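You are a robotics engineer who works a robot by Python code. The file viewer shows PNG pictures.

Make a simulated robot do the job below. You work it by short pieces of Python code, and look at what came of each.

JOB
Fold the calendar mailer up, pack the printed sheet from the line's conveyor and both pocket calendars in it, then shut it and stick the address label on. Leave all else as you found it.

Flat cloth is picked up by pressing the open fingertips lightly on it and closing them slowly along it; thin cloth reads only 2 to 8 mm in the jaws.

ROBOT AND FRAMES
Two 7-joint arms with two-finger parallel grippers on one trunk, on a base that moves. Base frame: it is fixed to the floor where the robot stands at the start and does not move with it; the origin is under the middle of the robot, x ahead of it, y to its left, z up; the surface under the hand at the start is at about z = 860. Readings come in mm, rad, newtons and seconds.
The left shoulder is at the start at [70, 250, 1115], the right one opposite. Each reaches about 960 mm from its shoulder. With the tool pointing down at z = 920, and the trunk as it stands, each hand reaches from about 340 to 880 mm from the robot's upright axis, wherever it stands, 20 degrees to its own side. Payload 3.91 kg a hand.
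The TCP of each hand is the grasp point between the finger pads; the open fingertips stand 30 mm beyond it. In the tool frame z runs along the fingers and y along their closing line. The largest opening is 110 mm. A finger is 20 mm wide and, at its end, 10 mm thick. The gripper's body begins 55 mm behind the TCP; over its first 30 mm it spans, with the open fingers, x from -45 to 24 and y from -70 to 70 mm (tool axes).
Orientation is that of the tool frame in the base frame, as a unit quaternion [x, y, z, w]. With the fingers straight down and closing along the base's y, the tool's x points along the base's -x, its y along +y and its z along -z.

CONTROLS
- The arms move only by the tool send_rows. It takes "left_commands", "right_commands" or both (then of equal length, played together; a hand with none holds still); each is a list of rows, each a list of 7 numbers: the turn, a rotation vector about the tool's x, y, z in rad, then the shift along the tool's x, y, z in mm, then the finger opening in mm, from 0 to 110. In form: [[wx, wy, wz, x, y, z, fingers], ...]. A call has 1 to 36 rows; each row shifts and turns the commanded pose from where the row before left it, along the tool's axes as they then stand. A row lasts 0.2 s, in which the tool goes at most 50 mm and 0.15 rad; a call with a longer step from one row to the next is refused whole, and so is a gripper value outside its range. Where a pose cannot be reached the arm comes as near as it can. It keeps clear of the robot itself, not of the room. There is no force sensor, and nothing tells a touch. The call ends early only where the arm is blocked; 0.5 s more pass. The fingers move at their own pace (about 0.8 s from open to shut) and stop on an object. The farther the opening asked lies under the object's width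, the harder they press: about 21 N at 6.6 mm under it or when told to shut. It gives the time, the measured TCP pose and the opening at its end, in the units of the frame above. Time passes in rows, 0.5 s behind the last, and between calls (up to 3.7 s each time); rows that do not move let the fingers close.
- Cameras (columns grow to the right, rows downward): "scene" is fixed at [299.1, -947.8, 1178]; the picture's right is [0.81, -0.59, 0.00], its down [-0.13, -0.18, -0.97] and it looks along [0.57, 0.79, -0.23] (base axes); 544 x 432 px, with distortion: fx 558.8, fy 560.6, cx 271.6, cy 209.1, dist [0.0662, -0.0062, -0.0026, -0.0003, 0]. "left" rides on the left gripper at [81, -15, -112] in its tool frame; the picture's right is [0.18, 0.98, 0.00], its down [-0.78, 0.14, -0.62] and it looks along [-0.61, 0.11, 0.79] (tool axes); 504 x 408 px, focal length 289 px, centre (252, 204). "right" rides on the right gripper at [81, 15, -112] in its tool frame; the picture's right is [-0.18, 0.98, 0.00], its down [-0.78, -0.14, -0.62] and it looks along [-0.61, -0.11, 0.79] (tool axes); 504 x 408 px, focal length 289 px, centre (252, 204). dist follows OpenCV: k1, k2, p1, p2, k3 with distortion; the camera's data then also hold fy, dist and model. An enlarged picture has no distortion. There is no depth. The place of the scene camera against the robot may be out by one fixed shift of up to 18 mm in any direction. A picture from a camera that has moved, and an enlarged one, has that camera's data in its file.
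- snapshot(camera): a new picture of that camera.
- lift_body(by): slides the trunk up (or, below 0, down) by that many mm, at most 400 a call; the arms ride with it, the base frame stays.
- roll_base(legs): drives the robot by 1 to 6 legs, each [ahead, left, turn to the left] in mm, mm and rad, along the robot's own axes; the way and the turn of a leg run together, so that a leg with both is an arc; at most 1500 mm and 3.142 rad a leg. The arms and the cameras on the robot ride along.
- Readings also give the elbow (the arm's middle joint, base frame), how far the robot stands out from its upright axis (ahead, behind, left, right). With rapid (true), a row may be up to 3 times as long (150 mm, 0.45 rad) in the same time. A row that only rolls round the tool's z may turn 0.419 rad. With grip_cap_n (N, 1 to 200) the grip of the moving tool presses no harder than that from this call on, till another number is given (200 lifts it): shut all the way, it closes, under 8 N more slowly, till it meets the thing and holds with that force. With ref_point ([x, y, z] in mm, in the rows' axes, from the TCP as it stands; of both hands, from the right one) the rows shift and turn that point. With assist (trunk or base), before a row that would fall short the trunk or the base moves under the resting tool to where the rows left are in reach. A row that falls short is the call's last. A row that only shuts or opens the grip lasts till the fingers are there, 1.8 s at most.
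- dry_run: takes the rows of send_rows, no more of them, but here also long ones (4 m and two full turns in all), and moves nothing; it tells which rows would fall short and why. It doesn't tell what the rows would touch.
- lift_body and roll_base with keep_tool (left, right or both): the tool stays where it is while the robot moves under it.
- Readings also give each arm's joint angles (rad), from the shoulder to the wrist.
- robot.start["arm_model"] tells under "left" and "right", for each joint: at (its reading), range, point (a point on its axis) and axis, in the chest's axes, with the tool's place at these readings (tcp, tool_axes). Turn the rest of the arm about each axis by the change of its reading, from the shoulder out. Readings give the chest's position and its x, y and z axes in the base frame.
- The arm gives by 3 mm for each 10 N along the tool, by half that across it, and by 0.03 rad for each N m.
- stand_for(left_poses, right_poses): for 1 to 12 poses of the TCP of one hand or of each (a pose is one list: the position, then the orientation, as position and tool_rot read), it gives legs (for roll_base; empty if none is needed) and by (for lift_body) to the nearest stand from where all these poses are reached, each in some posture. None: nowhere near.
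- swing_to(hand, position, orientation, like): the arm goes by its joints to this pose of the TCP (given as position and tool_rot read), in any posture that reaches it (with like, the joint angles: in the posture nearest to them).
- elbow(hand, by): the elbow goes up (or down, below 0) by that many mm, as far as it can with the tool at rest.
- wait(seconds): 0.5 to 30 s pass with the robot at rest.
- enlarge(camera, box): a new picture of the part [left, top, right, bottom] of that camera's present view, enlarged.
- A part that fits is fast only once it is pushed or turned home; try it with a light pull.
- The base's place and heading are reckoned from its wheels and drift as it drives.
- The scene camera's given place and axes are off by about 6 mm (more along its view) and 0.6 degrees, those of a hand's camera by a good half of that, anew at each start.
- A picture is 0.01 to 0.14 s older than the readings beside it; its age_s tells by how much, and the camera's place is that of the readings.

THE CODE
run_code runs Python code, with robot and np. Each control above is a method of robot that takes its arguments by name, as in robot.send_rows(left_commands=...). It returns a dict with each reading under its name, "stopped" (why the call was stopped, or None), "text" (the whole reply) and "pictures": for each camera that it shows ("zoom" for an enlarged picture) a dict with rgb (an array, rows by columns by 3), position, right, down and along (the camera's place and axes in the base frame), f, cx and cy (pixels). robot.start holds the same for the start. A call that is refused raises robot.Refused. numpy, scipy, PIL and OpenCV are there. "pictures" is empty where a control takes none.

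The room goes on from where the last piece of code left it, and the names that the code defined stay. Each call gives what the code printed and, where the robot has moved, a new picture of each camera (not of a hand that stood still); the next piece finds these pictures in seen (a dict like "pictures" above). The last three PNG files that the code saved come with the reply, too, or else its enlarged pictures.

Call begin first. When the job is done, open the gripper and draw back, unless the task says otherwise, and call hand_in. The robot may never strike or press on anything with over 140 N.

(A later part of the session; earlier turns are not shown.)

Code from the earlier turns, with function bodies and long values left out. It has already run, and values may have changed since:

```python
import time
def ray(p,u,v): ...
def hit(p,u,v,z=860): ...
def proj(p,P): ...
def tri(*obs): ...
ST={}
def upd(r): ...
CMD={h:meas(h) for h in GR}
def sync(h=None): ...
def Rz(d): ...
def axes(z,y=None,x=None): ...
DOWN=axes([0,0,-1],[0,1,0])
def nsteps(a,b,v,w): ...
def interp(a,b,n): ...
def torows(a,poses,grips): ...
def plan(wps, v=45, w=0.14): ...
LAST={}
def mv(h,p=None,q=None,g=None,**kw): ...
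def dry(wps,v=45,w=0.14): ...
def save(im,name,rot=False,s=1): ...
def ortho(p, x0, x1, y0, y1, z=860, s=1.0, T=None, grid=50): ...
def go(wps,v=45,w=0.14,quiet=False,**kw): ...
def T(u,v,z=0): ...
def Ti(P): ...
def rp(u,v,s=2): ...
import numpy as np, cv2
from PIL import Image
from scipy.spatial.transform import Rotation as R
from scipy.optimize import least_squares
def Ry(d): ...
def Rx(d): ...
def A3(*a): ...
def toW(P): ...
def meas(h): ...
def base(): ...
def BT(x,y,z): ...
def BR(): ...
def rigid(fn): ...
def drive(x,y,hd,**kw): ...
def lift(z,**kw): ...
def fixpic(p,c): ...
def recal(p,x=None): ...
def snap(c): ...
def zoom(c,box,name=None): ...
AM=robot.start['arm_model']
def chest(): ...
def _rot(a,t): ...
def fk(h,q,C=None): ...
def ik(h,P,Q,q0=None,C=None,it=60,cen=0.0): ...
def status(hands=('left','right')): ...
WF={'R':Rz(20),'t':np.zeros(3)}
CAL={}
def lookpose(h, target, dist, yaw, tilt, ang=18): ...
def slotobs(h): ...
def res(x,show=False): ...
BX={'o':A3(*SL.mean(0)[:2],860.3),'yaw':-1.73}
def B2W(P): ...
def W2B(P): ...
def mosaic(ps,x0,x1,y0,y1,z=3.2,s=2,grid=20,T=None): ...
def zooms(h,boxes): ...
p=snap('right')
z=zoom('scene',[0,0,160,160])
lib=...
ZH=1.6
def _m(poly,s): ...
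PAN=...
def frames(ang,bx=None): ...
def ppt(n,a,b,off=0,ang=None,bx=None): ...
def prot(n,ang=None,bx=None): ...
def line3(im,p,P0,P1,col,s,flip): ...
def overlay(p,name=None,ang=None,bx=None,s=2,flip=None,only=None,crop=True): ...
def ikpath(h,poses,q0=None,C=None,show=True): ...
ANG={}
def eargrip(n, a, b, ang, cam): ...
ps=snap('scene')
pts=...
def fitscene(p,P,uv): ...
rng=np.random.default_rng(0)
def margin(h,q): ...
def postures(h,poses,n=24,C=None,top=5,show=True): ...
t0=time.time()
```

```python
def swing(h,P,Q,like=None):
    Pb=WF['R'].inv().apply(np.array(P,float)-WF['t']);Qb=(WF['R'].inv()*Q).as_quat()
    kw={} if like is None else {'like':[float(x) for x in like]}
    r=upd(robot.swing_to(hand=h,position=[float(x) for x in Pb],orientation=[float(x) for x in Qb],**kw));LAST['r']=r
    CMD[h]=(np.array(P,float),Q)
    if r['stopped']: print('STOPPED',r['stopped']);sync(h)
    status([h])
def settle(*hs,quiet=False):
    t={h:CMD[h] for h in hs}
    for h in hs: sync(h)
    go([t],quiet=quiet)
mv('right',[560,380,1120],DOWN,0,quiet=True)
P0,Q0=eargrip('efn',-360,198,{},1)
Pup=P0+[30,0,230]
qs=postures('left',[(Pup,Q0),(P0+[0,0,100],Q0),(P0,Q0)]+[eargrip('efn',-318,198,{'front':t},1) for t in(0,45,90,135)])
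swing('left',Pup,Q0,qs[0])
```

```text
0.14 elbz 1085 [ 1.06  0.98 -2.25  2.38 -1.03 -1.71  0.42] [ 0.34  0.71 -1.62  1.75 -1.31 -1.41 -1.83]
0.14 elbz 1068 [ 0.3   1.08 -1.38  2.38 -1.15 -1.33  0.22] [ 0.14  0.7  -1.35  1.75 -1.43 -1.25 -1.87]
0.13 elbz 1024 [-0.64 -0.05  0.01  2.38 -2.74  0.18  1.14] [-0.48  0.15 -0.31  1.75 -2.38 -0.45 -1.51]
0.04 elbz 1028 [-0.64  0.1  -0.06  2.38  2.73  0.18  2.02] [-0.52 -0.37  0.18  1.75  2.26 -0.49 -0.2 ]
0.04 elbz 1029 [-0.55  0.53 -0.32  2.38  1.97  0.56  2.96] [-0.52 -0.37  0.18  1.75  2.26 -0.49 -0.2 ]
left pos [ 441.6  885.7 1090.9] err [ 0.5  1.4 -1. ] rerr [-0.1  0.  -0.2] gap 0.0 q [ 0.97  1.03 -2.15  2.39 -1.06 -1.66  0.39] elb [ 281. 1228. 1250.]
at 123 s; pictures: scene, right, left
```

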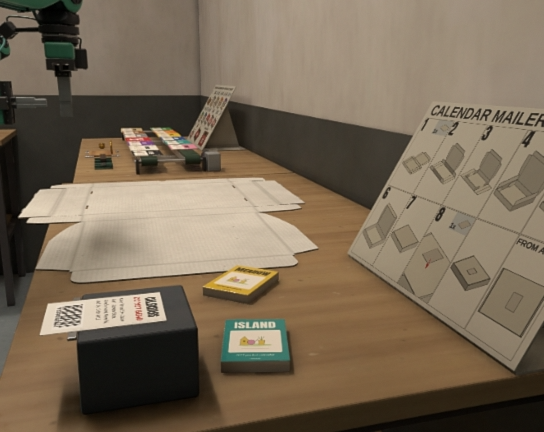

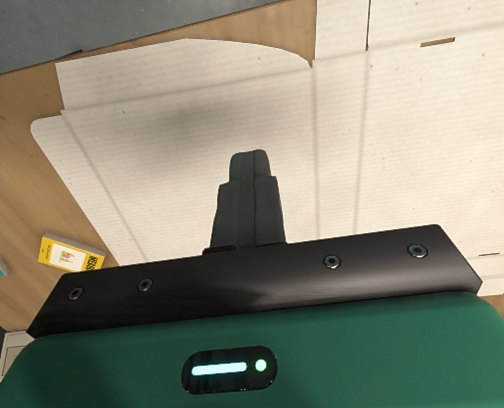

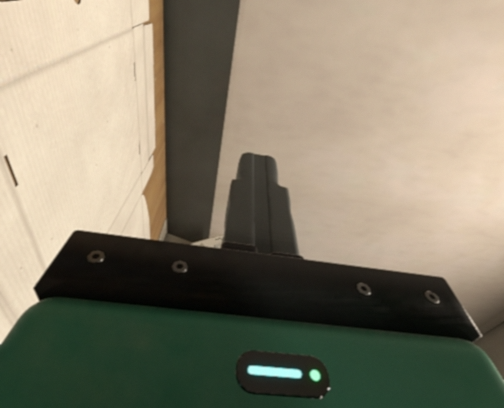

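```python
go([{'left':(P0,Q0,26)}],v=30)
QD=lambda yaw=0,tilt=0: Rz(BX['yaw']+yaw)*Ry(-tilt)*DOWN
go([{'right':(B2W([-110,20,150]),QD(0))},{'right':(B2W([-110,20,45]),None),'v':25}])
settle('left','right')
for z in(37,34,32,30):
    mv('right',B2W([-110,20,z]),quiet=True);print(z,W2B(meas('right')[0]),ST['chest position'])
overlay(snap('left'),'a.png',flip=False);
```

```text
left pos [411.6 884.2 862.4] err [ 0.5 -0.   0.5] rerr [-0.2 -0.1 -0.1] gap 26.3 q [ 0.57  0.75 -2.07  1.73 -1.21 -1.68  0.72] elb [ 259. 1153. 1121.]
right pos [656.4 699.9 904.4] err [ 0.7  1.1 -0.9] rerr [ 0.   0.  -0.5] gap 0.0 q [ 1.12  0.04 -1.62  1.05 -1.94  1.29 -2.03] elb [ 468.  395. 1204.]
left pos [410.7 886.6 860.6] err [-0.4  2.4 -1.3] rerr [-0.   0.1 -0.1] gap 26.3 q [ 0.57  0.75 -2.07  1.73 -1.21 -1.68  0.72] elb [ 261. 1153. 1121.]
right pos [655.4 700.1 906.5] err [-0.3  1.3  1.2] rerr [-0.1  0.1  0.1] gap 0.0 q [ 1.12  0.05 -1.62  1.06 -1.94  1.3  -2.03] elb [ 472.  395. 1206.]
37 [-109.075   19.518   37.   ] [260.8, 589.2, 1380.6]
34 [-110.43    19.947   35.2  ] [260.7, 589.1, 1380.6]
32 [-110.43    19.947   32.6  ] [260.7, 589.2, 1380.6]
30 [-110.338   19.984   32.6  ] [259.6, 590.9, 1381.1]
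at 131 s; pictures: scene, right, left, a.png
```

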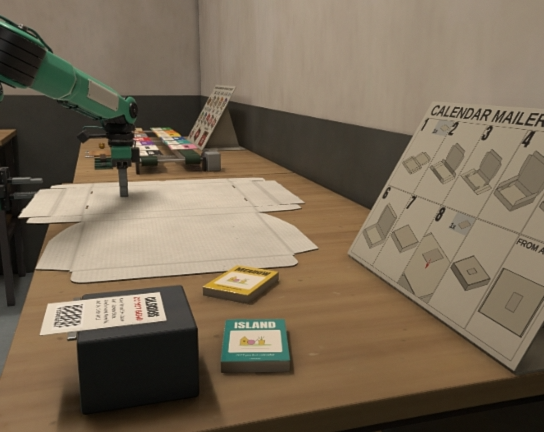

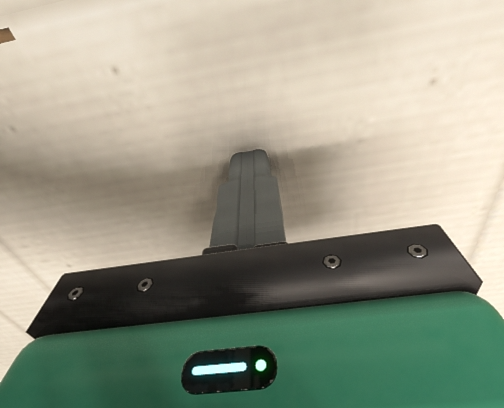

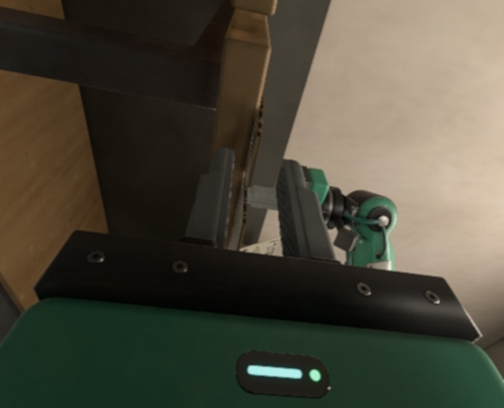

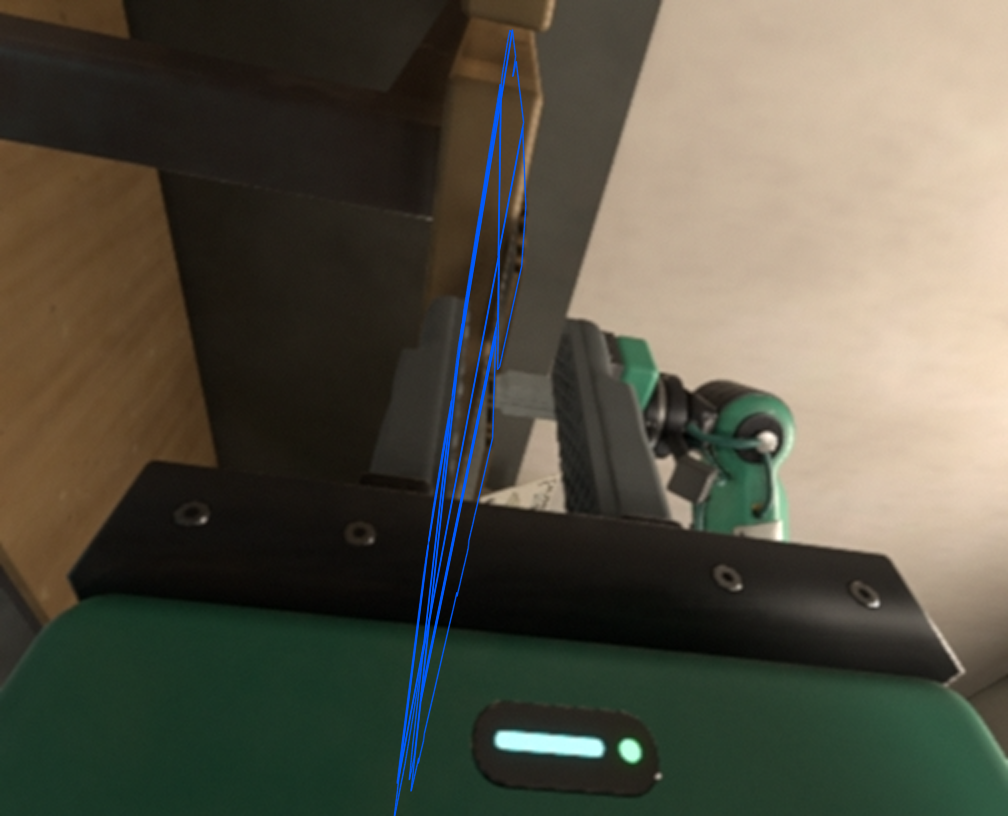

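```python
P1,Q1=eargrip('efn',-318,195,{},1)
go([{'left':(P1,Q1,26),'v':15},{'left':(None,None,0)}])
def arc(h,f,t0,t1,step=6,**kw):
    n=max(1,int(np.ceil(abs(t1-t0)/step)))
    return go([{h:f(t)} for t in np.linspace(t0,t1,n+1)[1:]],**kw)
fF=lambda t:eargrip('efn',-318,195,{'front':t},1)
arc('left',fF,0,30,5)
ANG['front']=30
overlay(zoom('scene',[0,120,330,260]),'a.png');
```

```text
left pos [453.1 881.2 861.1] err [ 0.1  1.2 -0.8] rerr [-0.1 -0.  -0.1] gap 2.1 q [ 0.62  0.73 -2.04  1.69 -1.15 -1.62  0.74] elb [ 280. 1147. 1125.]
left pos [452.9 876.1 874.4] err [-0.1  0.2 -2.5] rerr [-0.7  0.3  0.1] gap 3.7 q [ 0.67  0.73 -2.09  1.74 -1.12 -1.65  0.2 ] elb [ 288. 1147. 1134.]
at 134 s; pictures: scene, left, a.png
```

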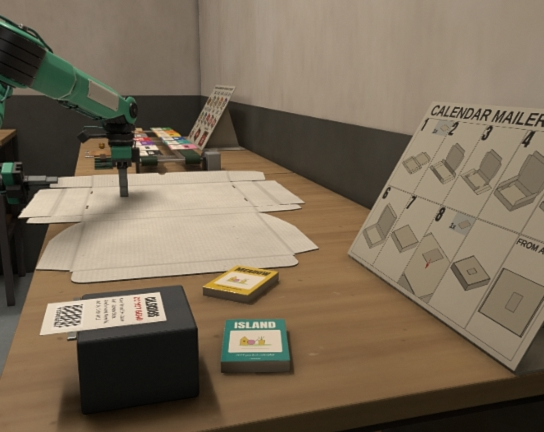

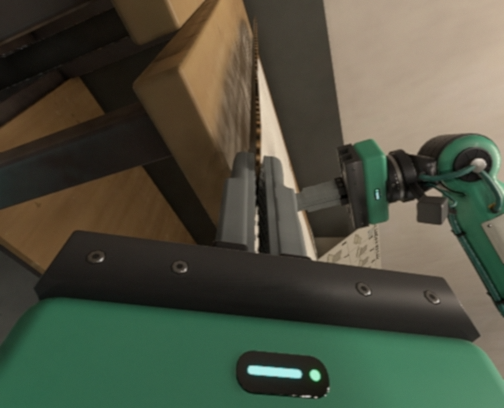

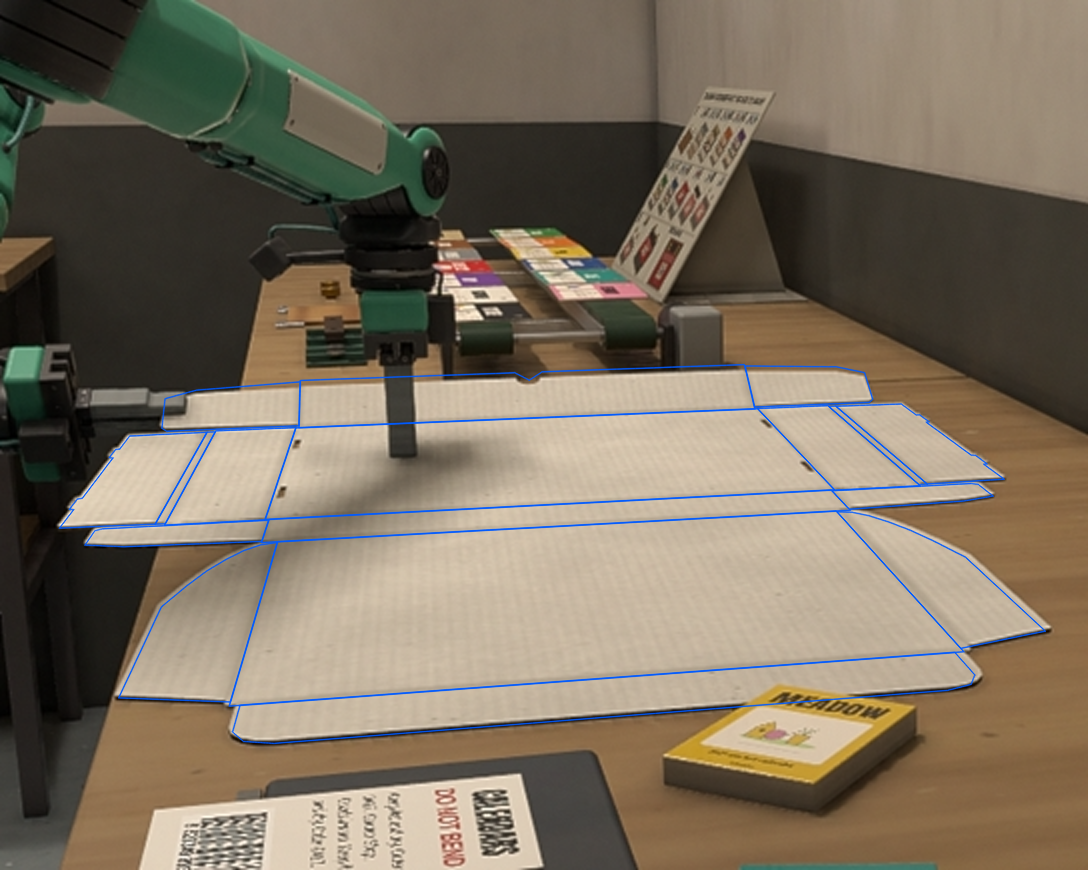

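```python
arc('left',fF,30,60,5)
arc('left',fF,60,90,5)
ANG['front']=90
overlay(zoom('scene',[0,120,330,260]),'a.png');
```

```text
left pos [451.4 865.6 887.5] err [-1.2  0.6 -0.4] rerr [-0.6  0.4  0.5] gap 4.7 q [ 0.67  0.73 -2.07  1.78 -1.12 -1.66 -0.37] elb [ 290. 1144. 1132.]
left pos [450.8 850.7 893.6] err [-1.3  0.7  1.7] rerr [-0.7 -0.1 -0. ] gap 4.1 q [ 0.67  0.71 -2.06  1.79 -1.12 -1.66 -0.92] elb [ 296. 1142. 1125.]
at 138 s; pictures: scene, left, a.png
```

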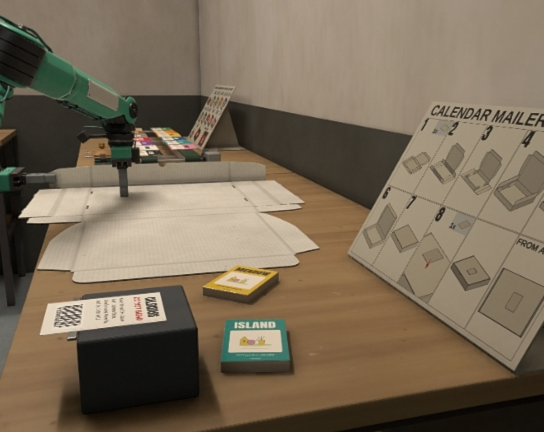

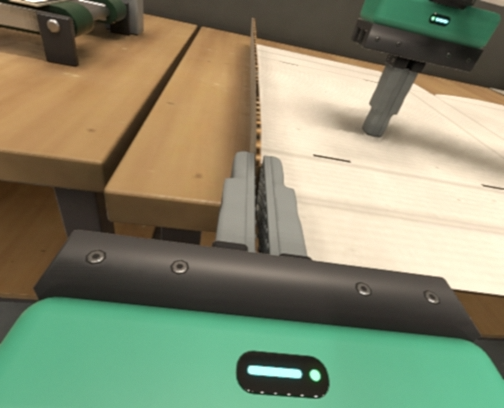

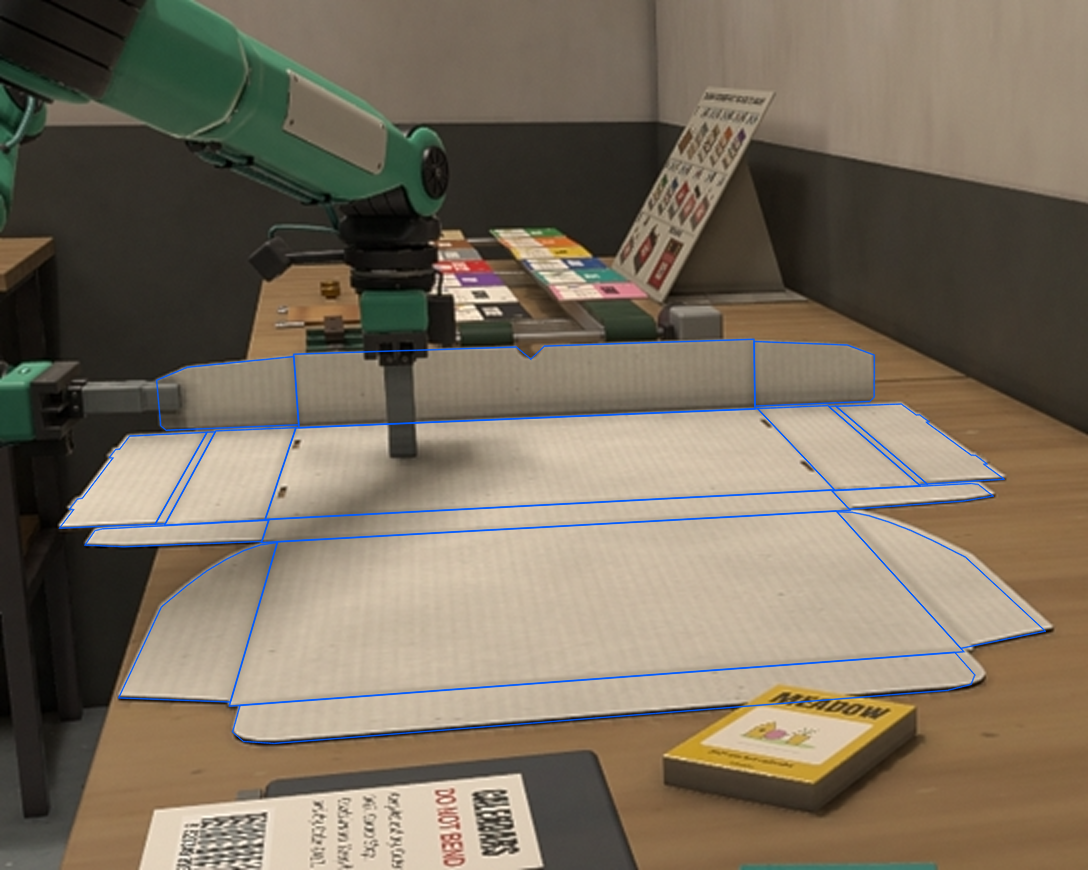

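```python
arc('left',fF,90,115,5)
Zs=zoom('scene',[0,120,330,260]);pR=snap('right')
go([{'left':(None,None,22)},{'left':eargrip('efn',-322,198,{'front':100},1),'v':10,'w':0.08},{'left':eargrip('efn',-360,198,{'front':100},1),'v':15},{'left':(B2W([-370,165,60]),eargrip('efn',-360,198,{'front':90},1)[1],60)}])
upd(robot.wait(seconds=2))
overlay(zoom('scene',[0,120,330,260]),'a.png');overlay(snap('left'),'b.png');
```

```text
left pos [450.9 835.5 891.4] err [-0.8 -1.8  2.3] rerr [-1.  -0.3  0.2] gap 2.6 q [ 0.65  0.68 -2.05  1.78 -1.12 -1.67 -1.37] elb [ 294. 1130. 1119.]
left pos [400.2 852.4 920.4] err [0.  0.8 0.1] rerr [-0.2  0.1  0.2] gap 60.4 q [ 0.58  0.78 -2.03  1.93 -1.22 -1.71 -1.02] elb [ 259. 1161. 1128.]
at 144 s; pictures: scene, left, a.png, b.png
```

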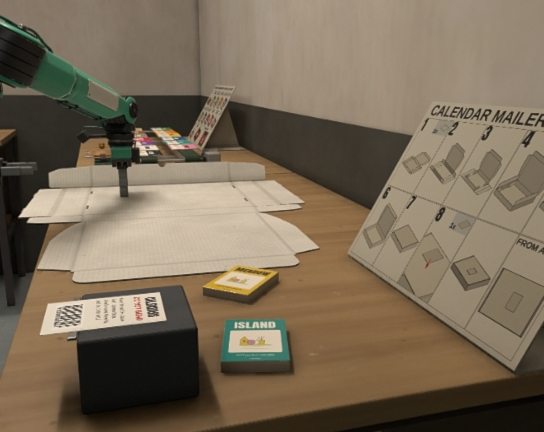

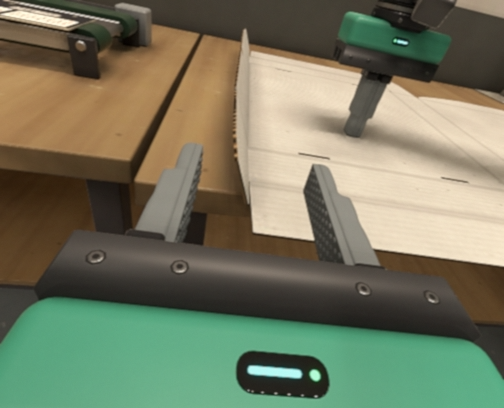

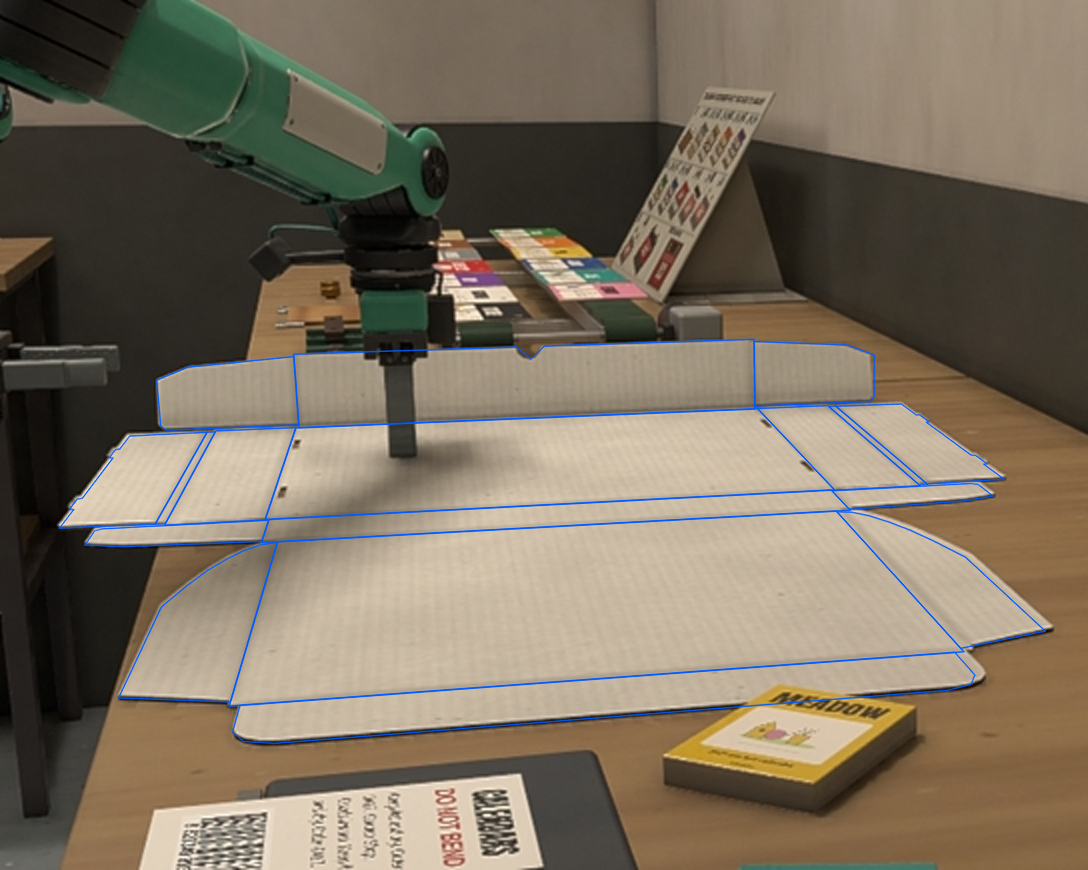

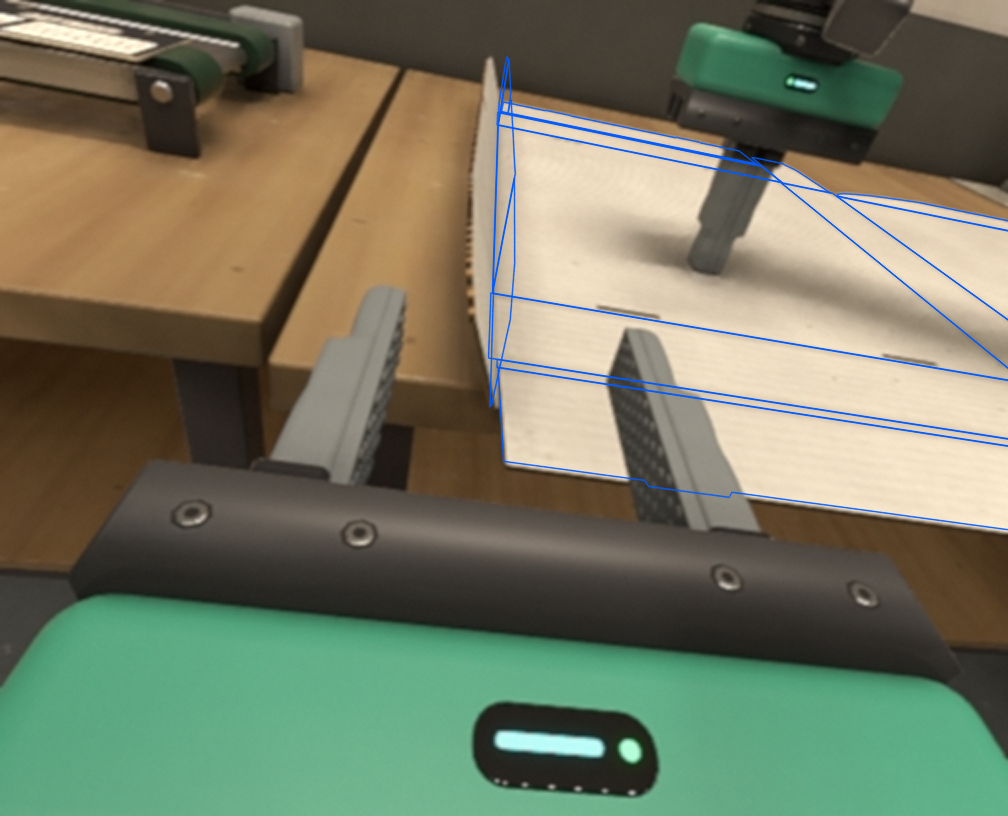

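```python
def solve(obs,vars,box=False,show=True,commit=True):
    # obs: (pic, panel, a, b, u, v[,off]) in raw pixels of pic
    def unpack(x):
        an=dict(ANG);an.update(zip(vars,x));bx=dict(BX)
        if box: bx['o']=BX['o']+[x[-3],x[-2],0];bx['yaw']=BX['yaw']+x[-1]
        return an,bx
    def f(x):
        an,bx=unpack(x);out=[]
        for o in obs:
            X=ppt(o[1],o[2],o[3],o[6] if len(o)>6 else 0,an,bx);c,d=ray(o[0],o[4],o[5]);out+=list((X-c)-d*((X-c)@d))
        return np.r_[out,(x-x0)*1e-3]
    x0=np.array([ANG.get(v,0) for v in vars]+([0,0,0] if box else []),float)
    s=least_squares(f,x0);an,bx=unpack(s.x)
    if show: print({v:round(an[v],1) for v in vars},bx['o'].round(1),round(bx['yaw'],2),'res',np.linalg.norm(s.fun[:3*len(obs)].reshape(-1,3),axis=1).round(1))
    if commit: ANG.update(an);BX.update(bx)
    return an,bx
pL=snap('left')
solve([(pL,'eff',281,220,489/2,58/2),(pL,'efn',-306,210,470/2,313/2)],['front'])
fF=lambda t:eargrip('efn',-287,203,{'front':t},1)
t=ANG['front']
go([{'left':eargrip('efn',-345,203,{'front':t},1)+(24,),'v':20},{'left':fF(t),'v':15},{'left':(None,None,0)}])
arc('left',fF,t,131,5)
ANG['front']=131;overlay(snap('left'),'a.png')
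go([{'left':(None,None,14)}],quiet=True)
arc('left',lambda t:fF(t)+(14,),131,92,5)
go([{'left':(None,None,40)},{'left':eargrip('efn',-350,203,{'front':90},1),'v':20},{'left':(B2W([-370,175,60]),None,60)}])
ANG['front']=90;pL=snap('left');overlay(pL,'b.png');
```

```text
{'front': np.float64(69.8)} [765.  675.5 860.3] -1.73 res [2.  2.7]
left pos [482.6 861.9 898.2] err [-0.9 -0.2  0.6] rerr [-0.3 -0.3  0. ] gap 2.4 q [ 0.64  0.76 -1.94  1.77 -1.14 -1.55 -0.58] elb [ 278. 1155. 1136.]
left pos [481.2 824.7 892.6] err [-1.2  0.6  2. ] rerr [-1.   0.2  0.2] gap 2.4 q [ 0.72  0.64 -2.07  1.75 -1.04 -1.65 -1.64] elb [ 318. 1116. 1127.]
left pos [481.9 847.4 898.8] err [-1.2 -0.3 -1.1] rerr [ 0.  -0.2  0.4] gap 13.7 q [ 0.66  0.72 -1.97  1.78 -1.11 -1.58 -0.98] elb [ 290. 1144. 1131.]
left pos [400.2 861.7 919.4] err [-0.2  0.1 -0.9] rerr [0.2 0.  0.2] gap 59.6 q [ 0.59  0.79 -2.05  1.93 -1.22 -1.71 -1.01] elb [ 259. 1165. 1133.]
at 155 s; pictures: scene, left, a.png, b.png
```

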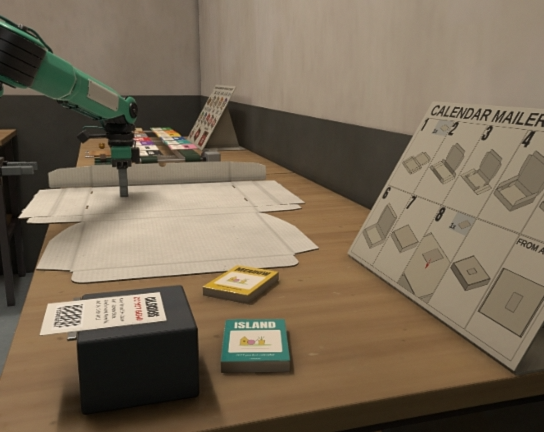

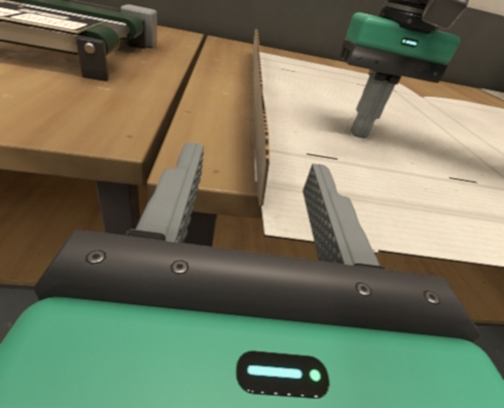

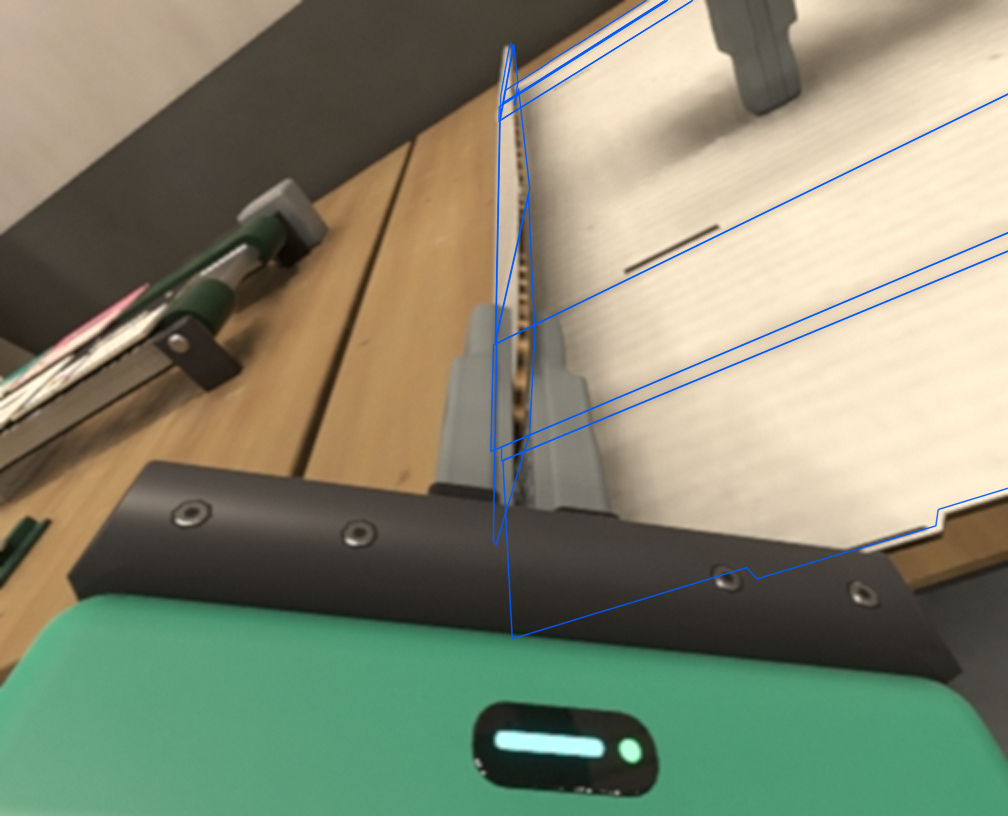

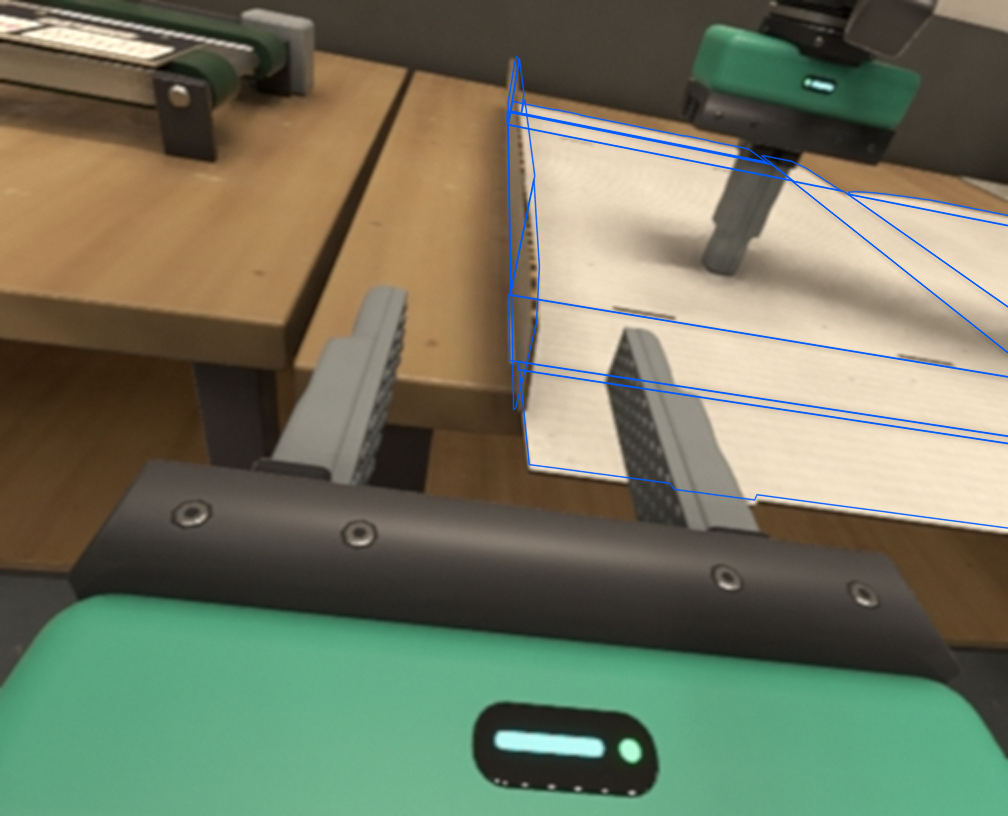

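```python
ANG['front']=87.5
go([{'right':(B2W([-110,20,120]),None),'v':30},{'right':([560,430,1120],DOWN),'left':([450,900,1100],None)}],quiet=True)
fB=lambda t,a=-298:eargrip('ebn',a,-203,{'back':t},-1)
P0,Q0=fB(0,-360);Pup=P0+[50,-30,220]
qs=postures('right',[(Pup,Q0),(P0+[0,0,100],Q0),(P0,Q0)]+[fB(t) for t in(0,45,90,135)])
swing('right',Pup,Q0,[0.97,1.03,-2.15,2.39,-1.06,-1.66,0.39])
swing('left',[600,850,1120],DOWN,[1.66,0.61,-1.97,1.8,-1.59,1.21,-1.97])
```

```text
0.19 elbz 1019 [ 0.12  0.84 -1.18  2.32 -1.17 -1.32  0.02] [ 0.07  0.46 -1.23  1.67 -1.45 -1.24 -2.03]
0.19 elbz 1037 [ 0.7   0.87 -1.83  2.32 -1.05 -1.69  0.2 ] [ 0.27  0.5  -1.5   1.67 -1.3  -1.43 -1.99]
0.07 elbz 1010 [-0.65 -0.33 -0.05  2.32 -2.35  0.17  0.5 ] [-0.41  0.04 -0.46  1.67 -2.17 -0.58 -1.83]
right pos [ 448.2  454.2 1082.7] err [-0.9  0.8  0.8] rerr [0.  0.  0.1] gap 0.0 q [ 0.84  0.84 -1.99  2.34 -1.01 -1.79  0.24] elb [ 316.  112. 1188.]
left pos [ 600.2  850.2 1119.9] err [ 0.2  0.2 -0.1] rerr [ 0.  0. -0.] gap 59.6 q [ 1.69  0.75 -1.92  1.85 -1.56  1.29 -2.07] elb [ 407. 1153. 1414.]
at 168 s; pictures: scene, right, left
```

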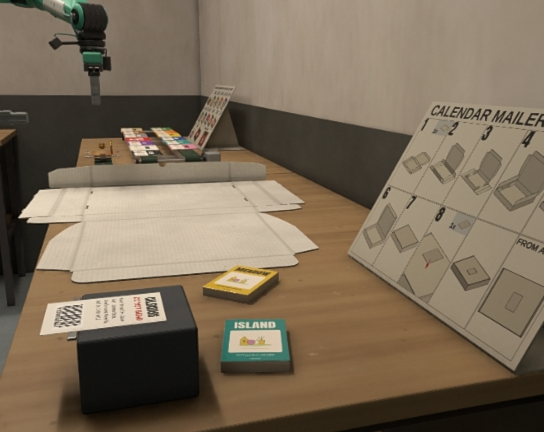

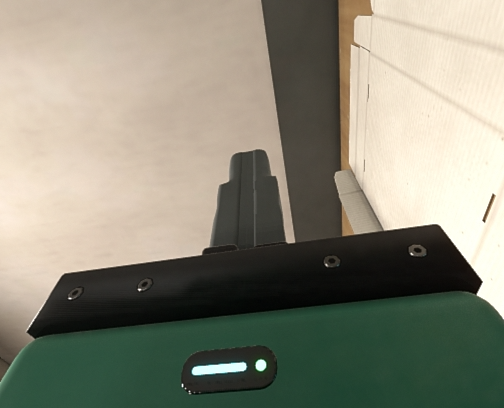

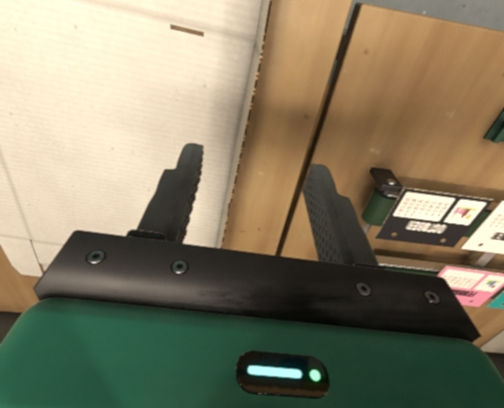

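```python
go([{'left':(B2W([-130,30,140]),QD(-25),80),'right':(P0+[0,0,60],Q0,26)},{'left':(B2W([-130,30,42]),None),'right':(P0,Q0),'v':25}])
go([{'left':(B2W([-130,30,29.5]),None),'right':fB(0),'v':15},{'right':(None,None,0)}])
arc('right',fB,0,30,4)
ANG['back']=30;ANG['lid']=-34
overlay(zoom('scene',[0,120,330,300]),'a.png');overlay(snap('left'),'b.png');
```

```text
left pos [636.5 708.6 902.5] err [ 0.5 -0.7  0.2] rerr [ 0.2 -0.2  0.1] gap 79.5 q [ 1.34  0.29 -2.    1.36 -1.71  1.05 -2.46] elb [ 484.  992. 1280.]
right pos [398.3 483.4 861.5] err [-0.7 -0.1 -0.4] rerr [-0.  -0.   0.1] gap 26.2 q [ 0.41  0.61 -1.87  1.71 -1.23 -1.71  0.54] elb [ 239.  184. 1063.]
left pos [636.  708.5 892.4] err [ 0.1 -0.9  2.6] rerr [0.  0.  0.1] gap 79.4 q [ 1.31  0.28 -2.    1.32 -1.71  1.03 -2.48] elb [ 482.  989. 1278.]
right pos [460.1 481.4 862.7] err [-0.9 -0.2  0.8] rerr [-0.  -0.   0.1] gap 2.3 q [ 0.49  0.59 -1.84  1.65 -1.15 -1.61  0.57] elb [ 267.  186. 1076.]
right pos [460.1 484.7 879.2] err [-1.1 -2.  -1.7] rerr [ 0.6  0.8 -0.3] gap 4.8 q [ 0.55  0.6  -1.89  1.72 -1.1  -1.65  0.02] elb [ 281.  180. 1086.]
at 174 s; pictures: scene, right, left, a.png, b.png
```

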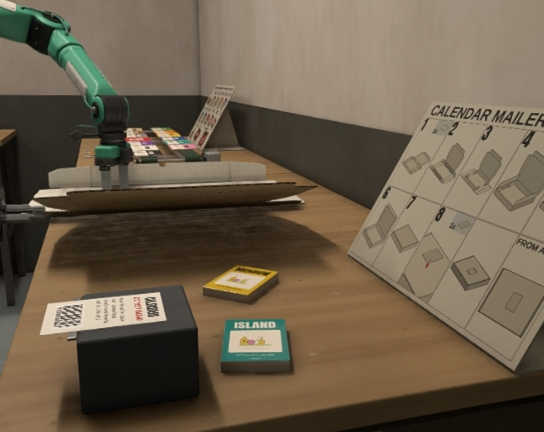

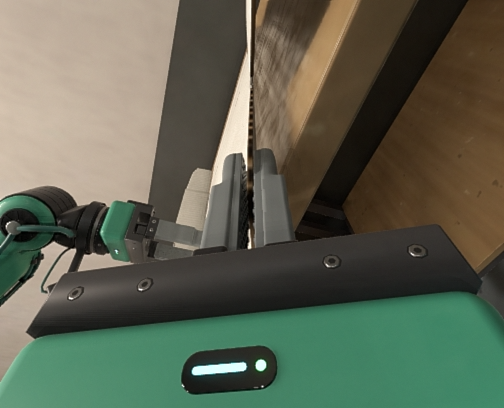

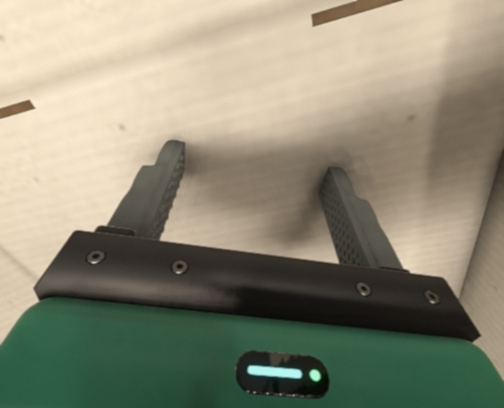

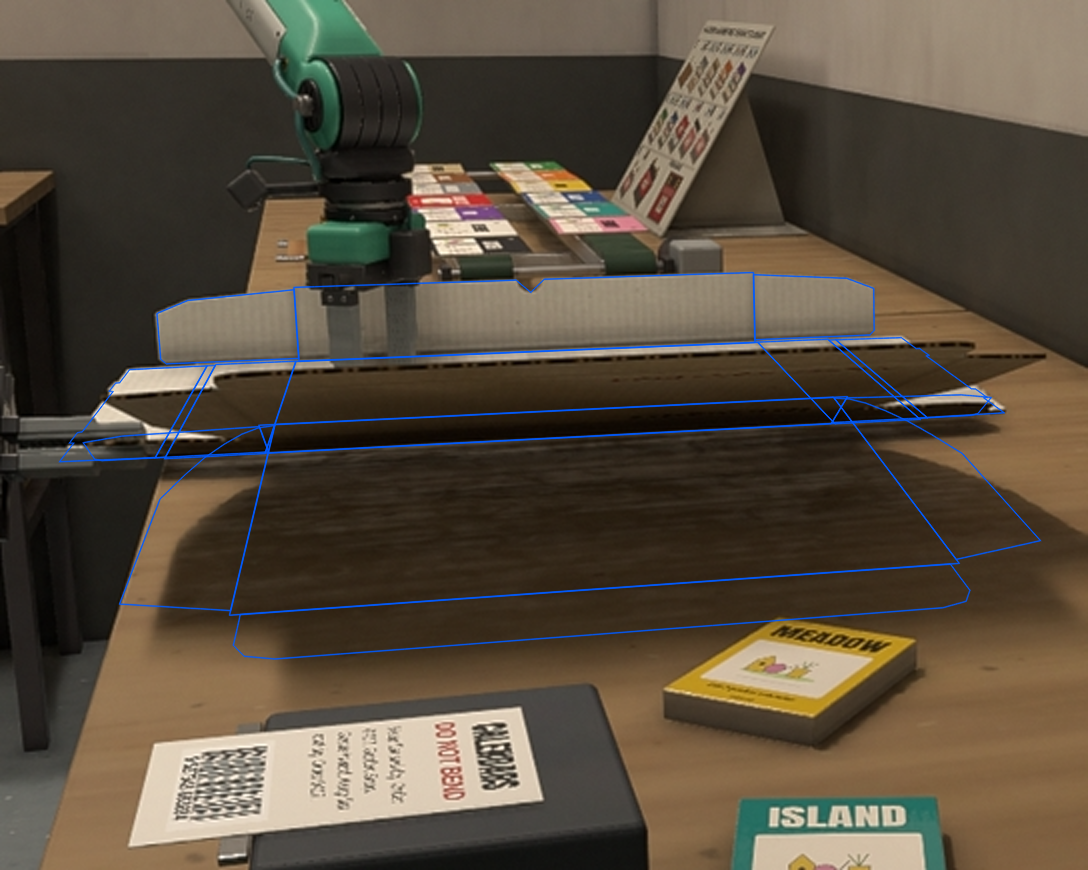

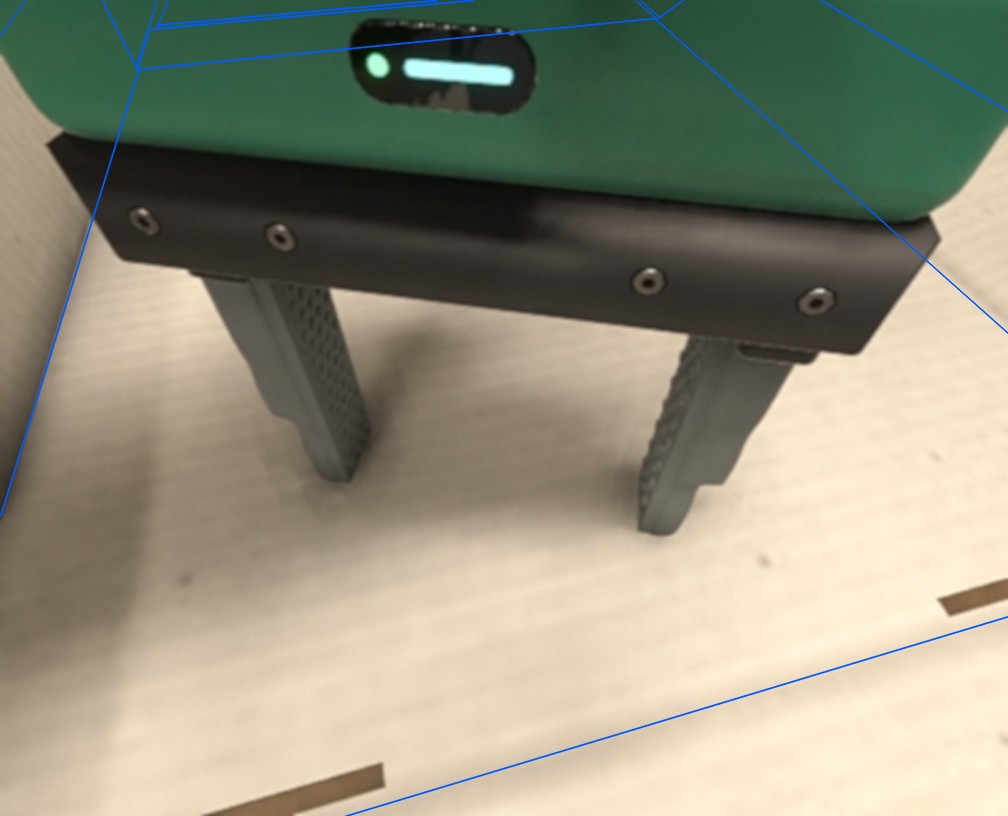

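```python
arc('right',fB,30,60,3)
arc('right',fB,60,92,3)
ANG['back']=88;ANG['lid']=0
overlay(snap('scene'),'a.png');overlay(snap('right'),'b.png');
```

```text
right pos [460.1 499.9 894.7] err [-1.5 -0.6 -0.1] rerr [ 0.6  0.7 -0.8] gap 5.6 q [ 0.61  0.56 -1.96  1.76 -1.04 -1.73 -0.52] elb [ 304.  195. 1091.]
right pos [462.5 520.7 899.9] err [ 0.3 -0.2  0. ] rerr [ 0.6 -0.3 -0. ] gap 3.1 q [ 0.62  0.52 -1.97  1.75 -1.04 -1.74 -1.1 ] elb [ 313.  212. 1086.]
at 179 s; pictures: scene, right, a.png, b.png
```

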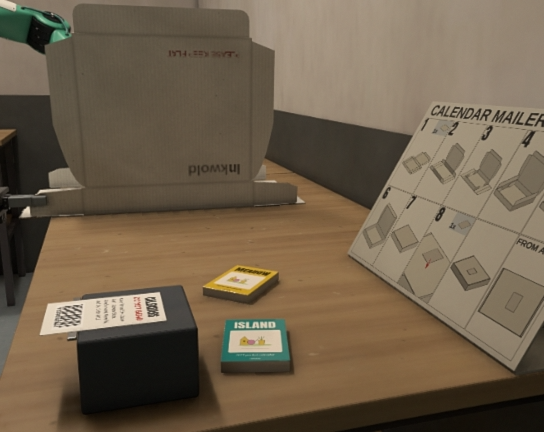

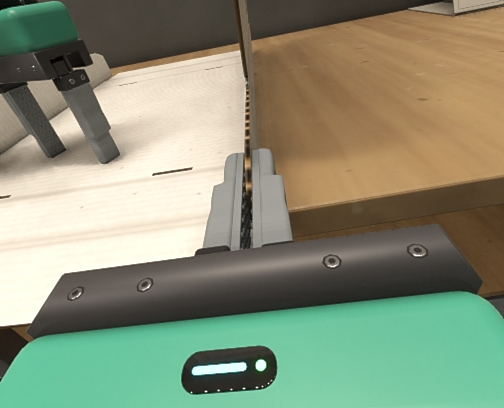

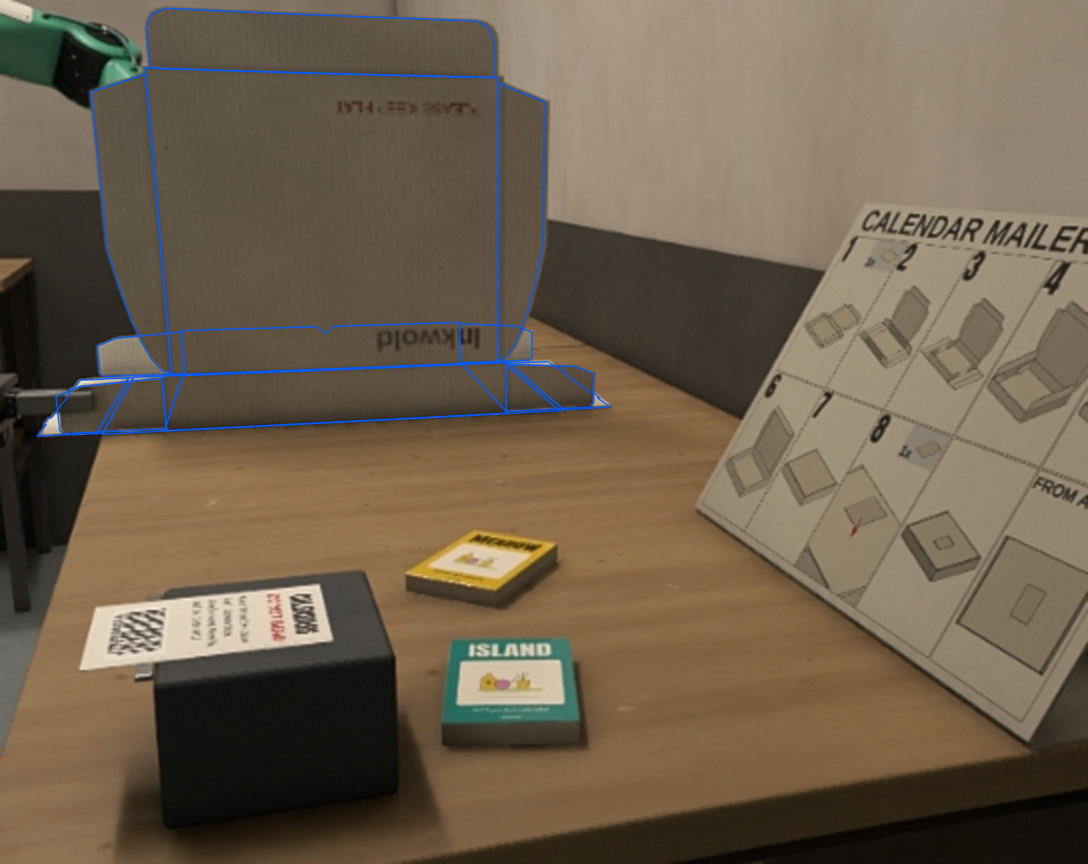

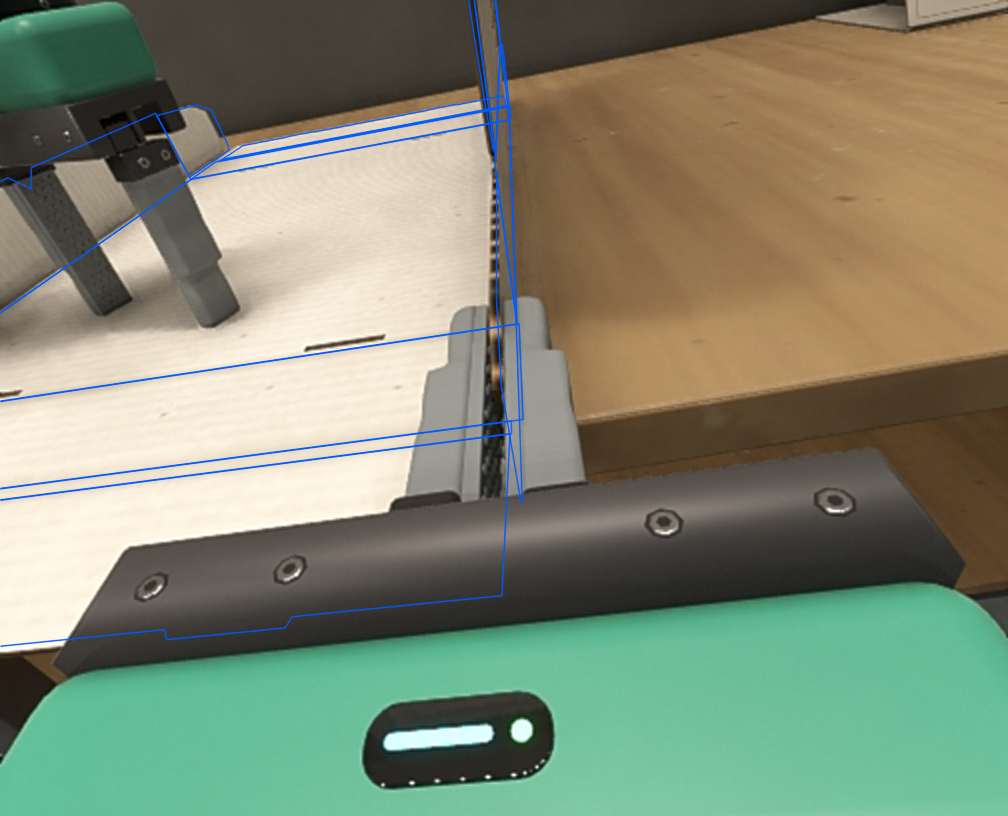

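```python
go([{'left':(B2W([-130,40,110]),None),'v':25},{'left':(B2W([-330,120,190]),QD(-20,35),110)}])
arc('right',fB,92,131,3)
ANG['back']=129;ANG['lid']=0
overlay(snap('scene'),'a.png');overlay(snap('left'),'b.png');
go([{'right':(None,None,12)}],quiet=True)
arc('right',lambda t:fB(t)+(12,),131,91,3)
ANG['back']=90
overlay(snap('right'),'c.png');
```

```text
left pos [ 438.5  805.6 1050.3] err [-0.3  0.2 -0. ] rerr [-0.2 -0.  -0.2] gap 109.4 q [ 1.38  0.91 -2.08  2.48 -2.82  1.18 -1.62] elb [ 359. 1198. 1323.]
right pos [463.6 544.2 891.4] err [ 0.7 -0.3  0.8] rerr [ 0.3 -0.4 -0. ] gap 2.2 q [ 0.61  0.46 -1.96  1.69 -1.04 -1.74 -1.8 ] elb [ 315.  232. 1078.]
right pos [463.2 520.2 900.6] err [ 1.  -0.   0.7] rerr [-0.2  0.   0.2] gap 11.6 q [ 0.53  0.55 -1.84  1.75 -1.12 -1.65 -1.14] elb [ 282.  197. 1076.]
at 189 s; pictures: scene, right, left, a.png, b.png, c.png
```

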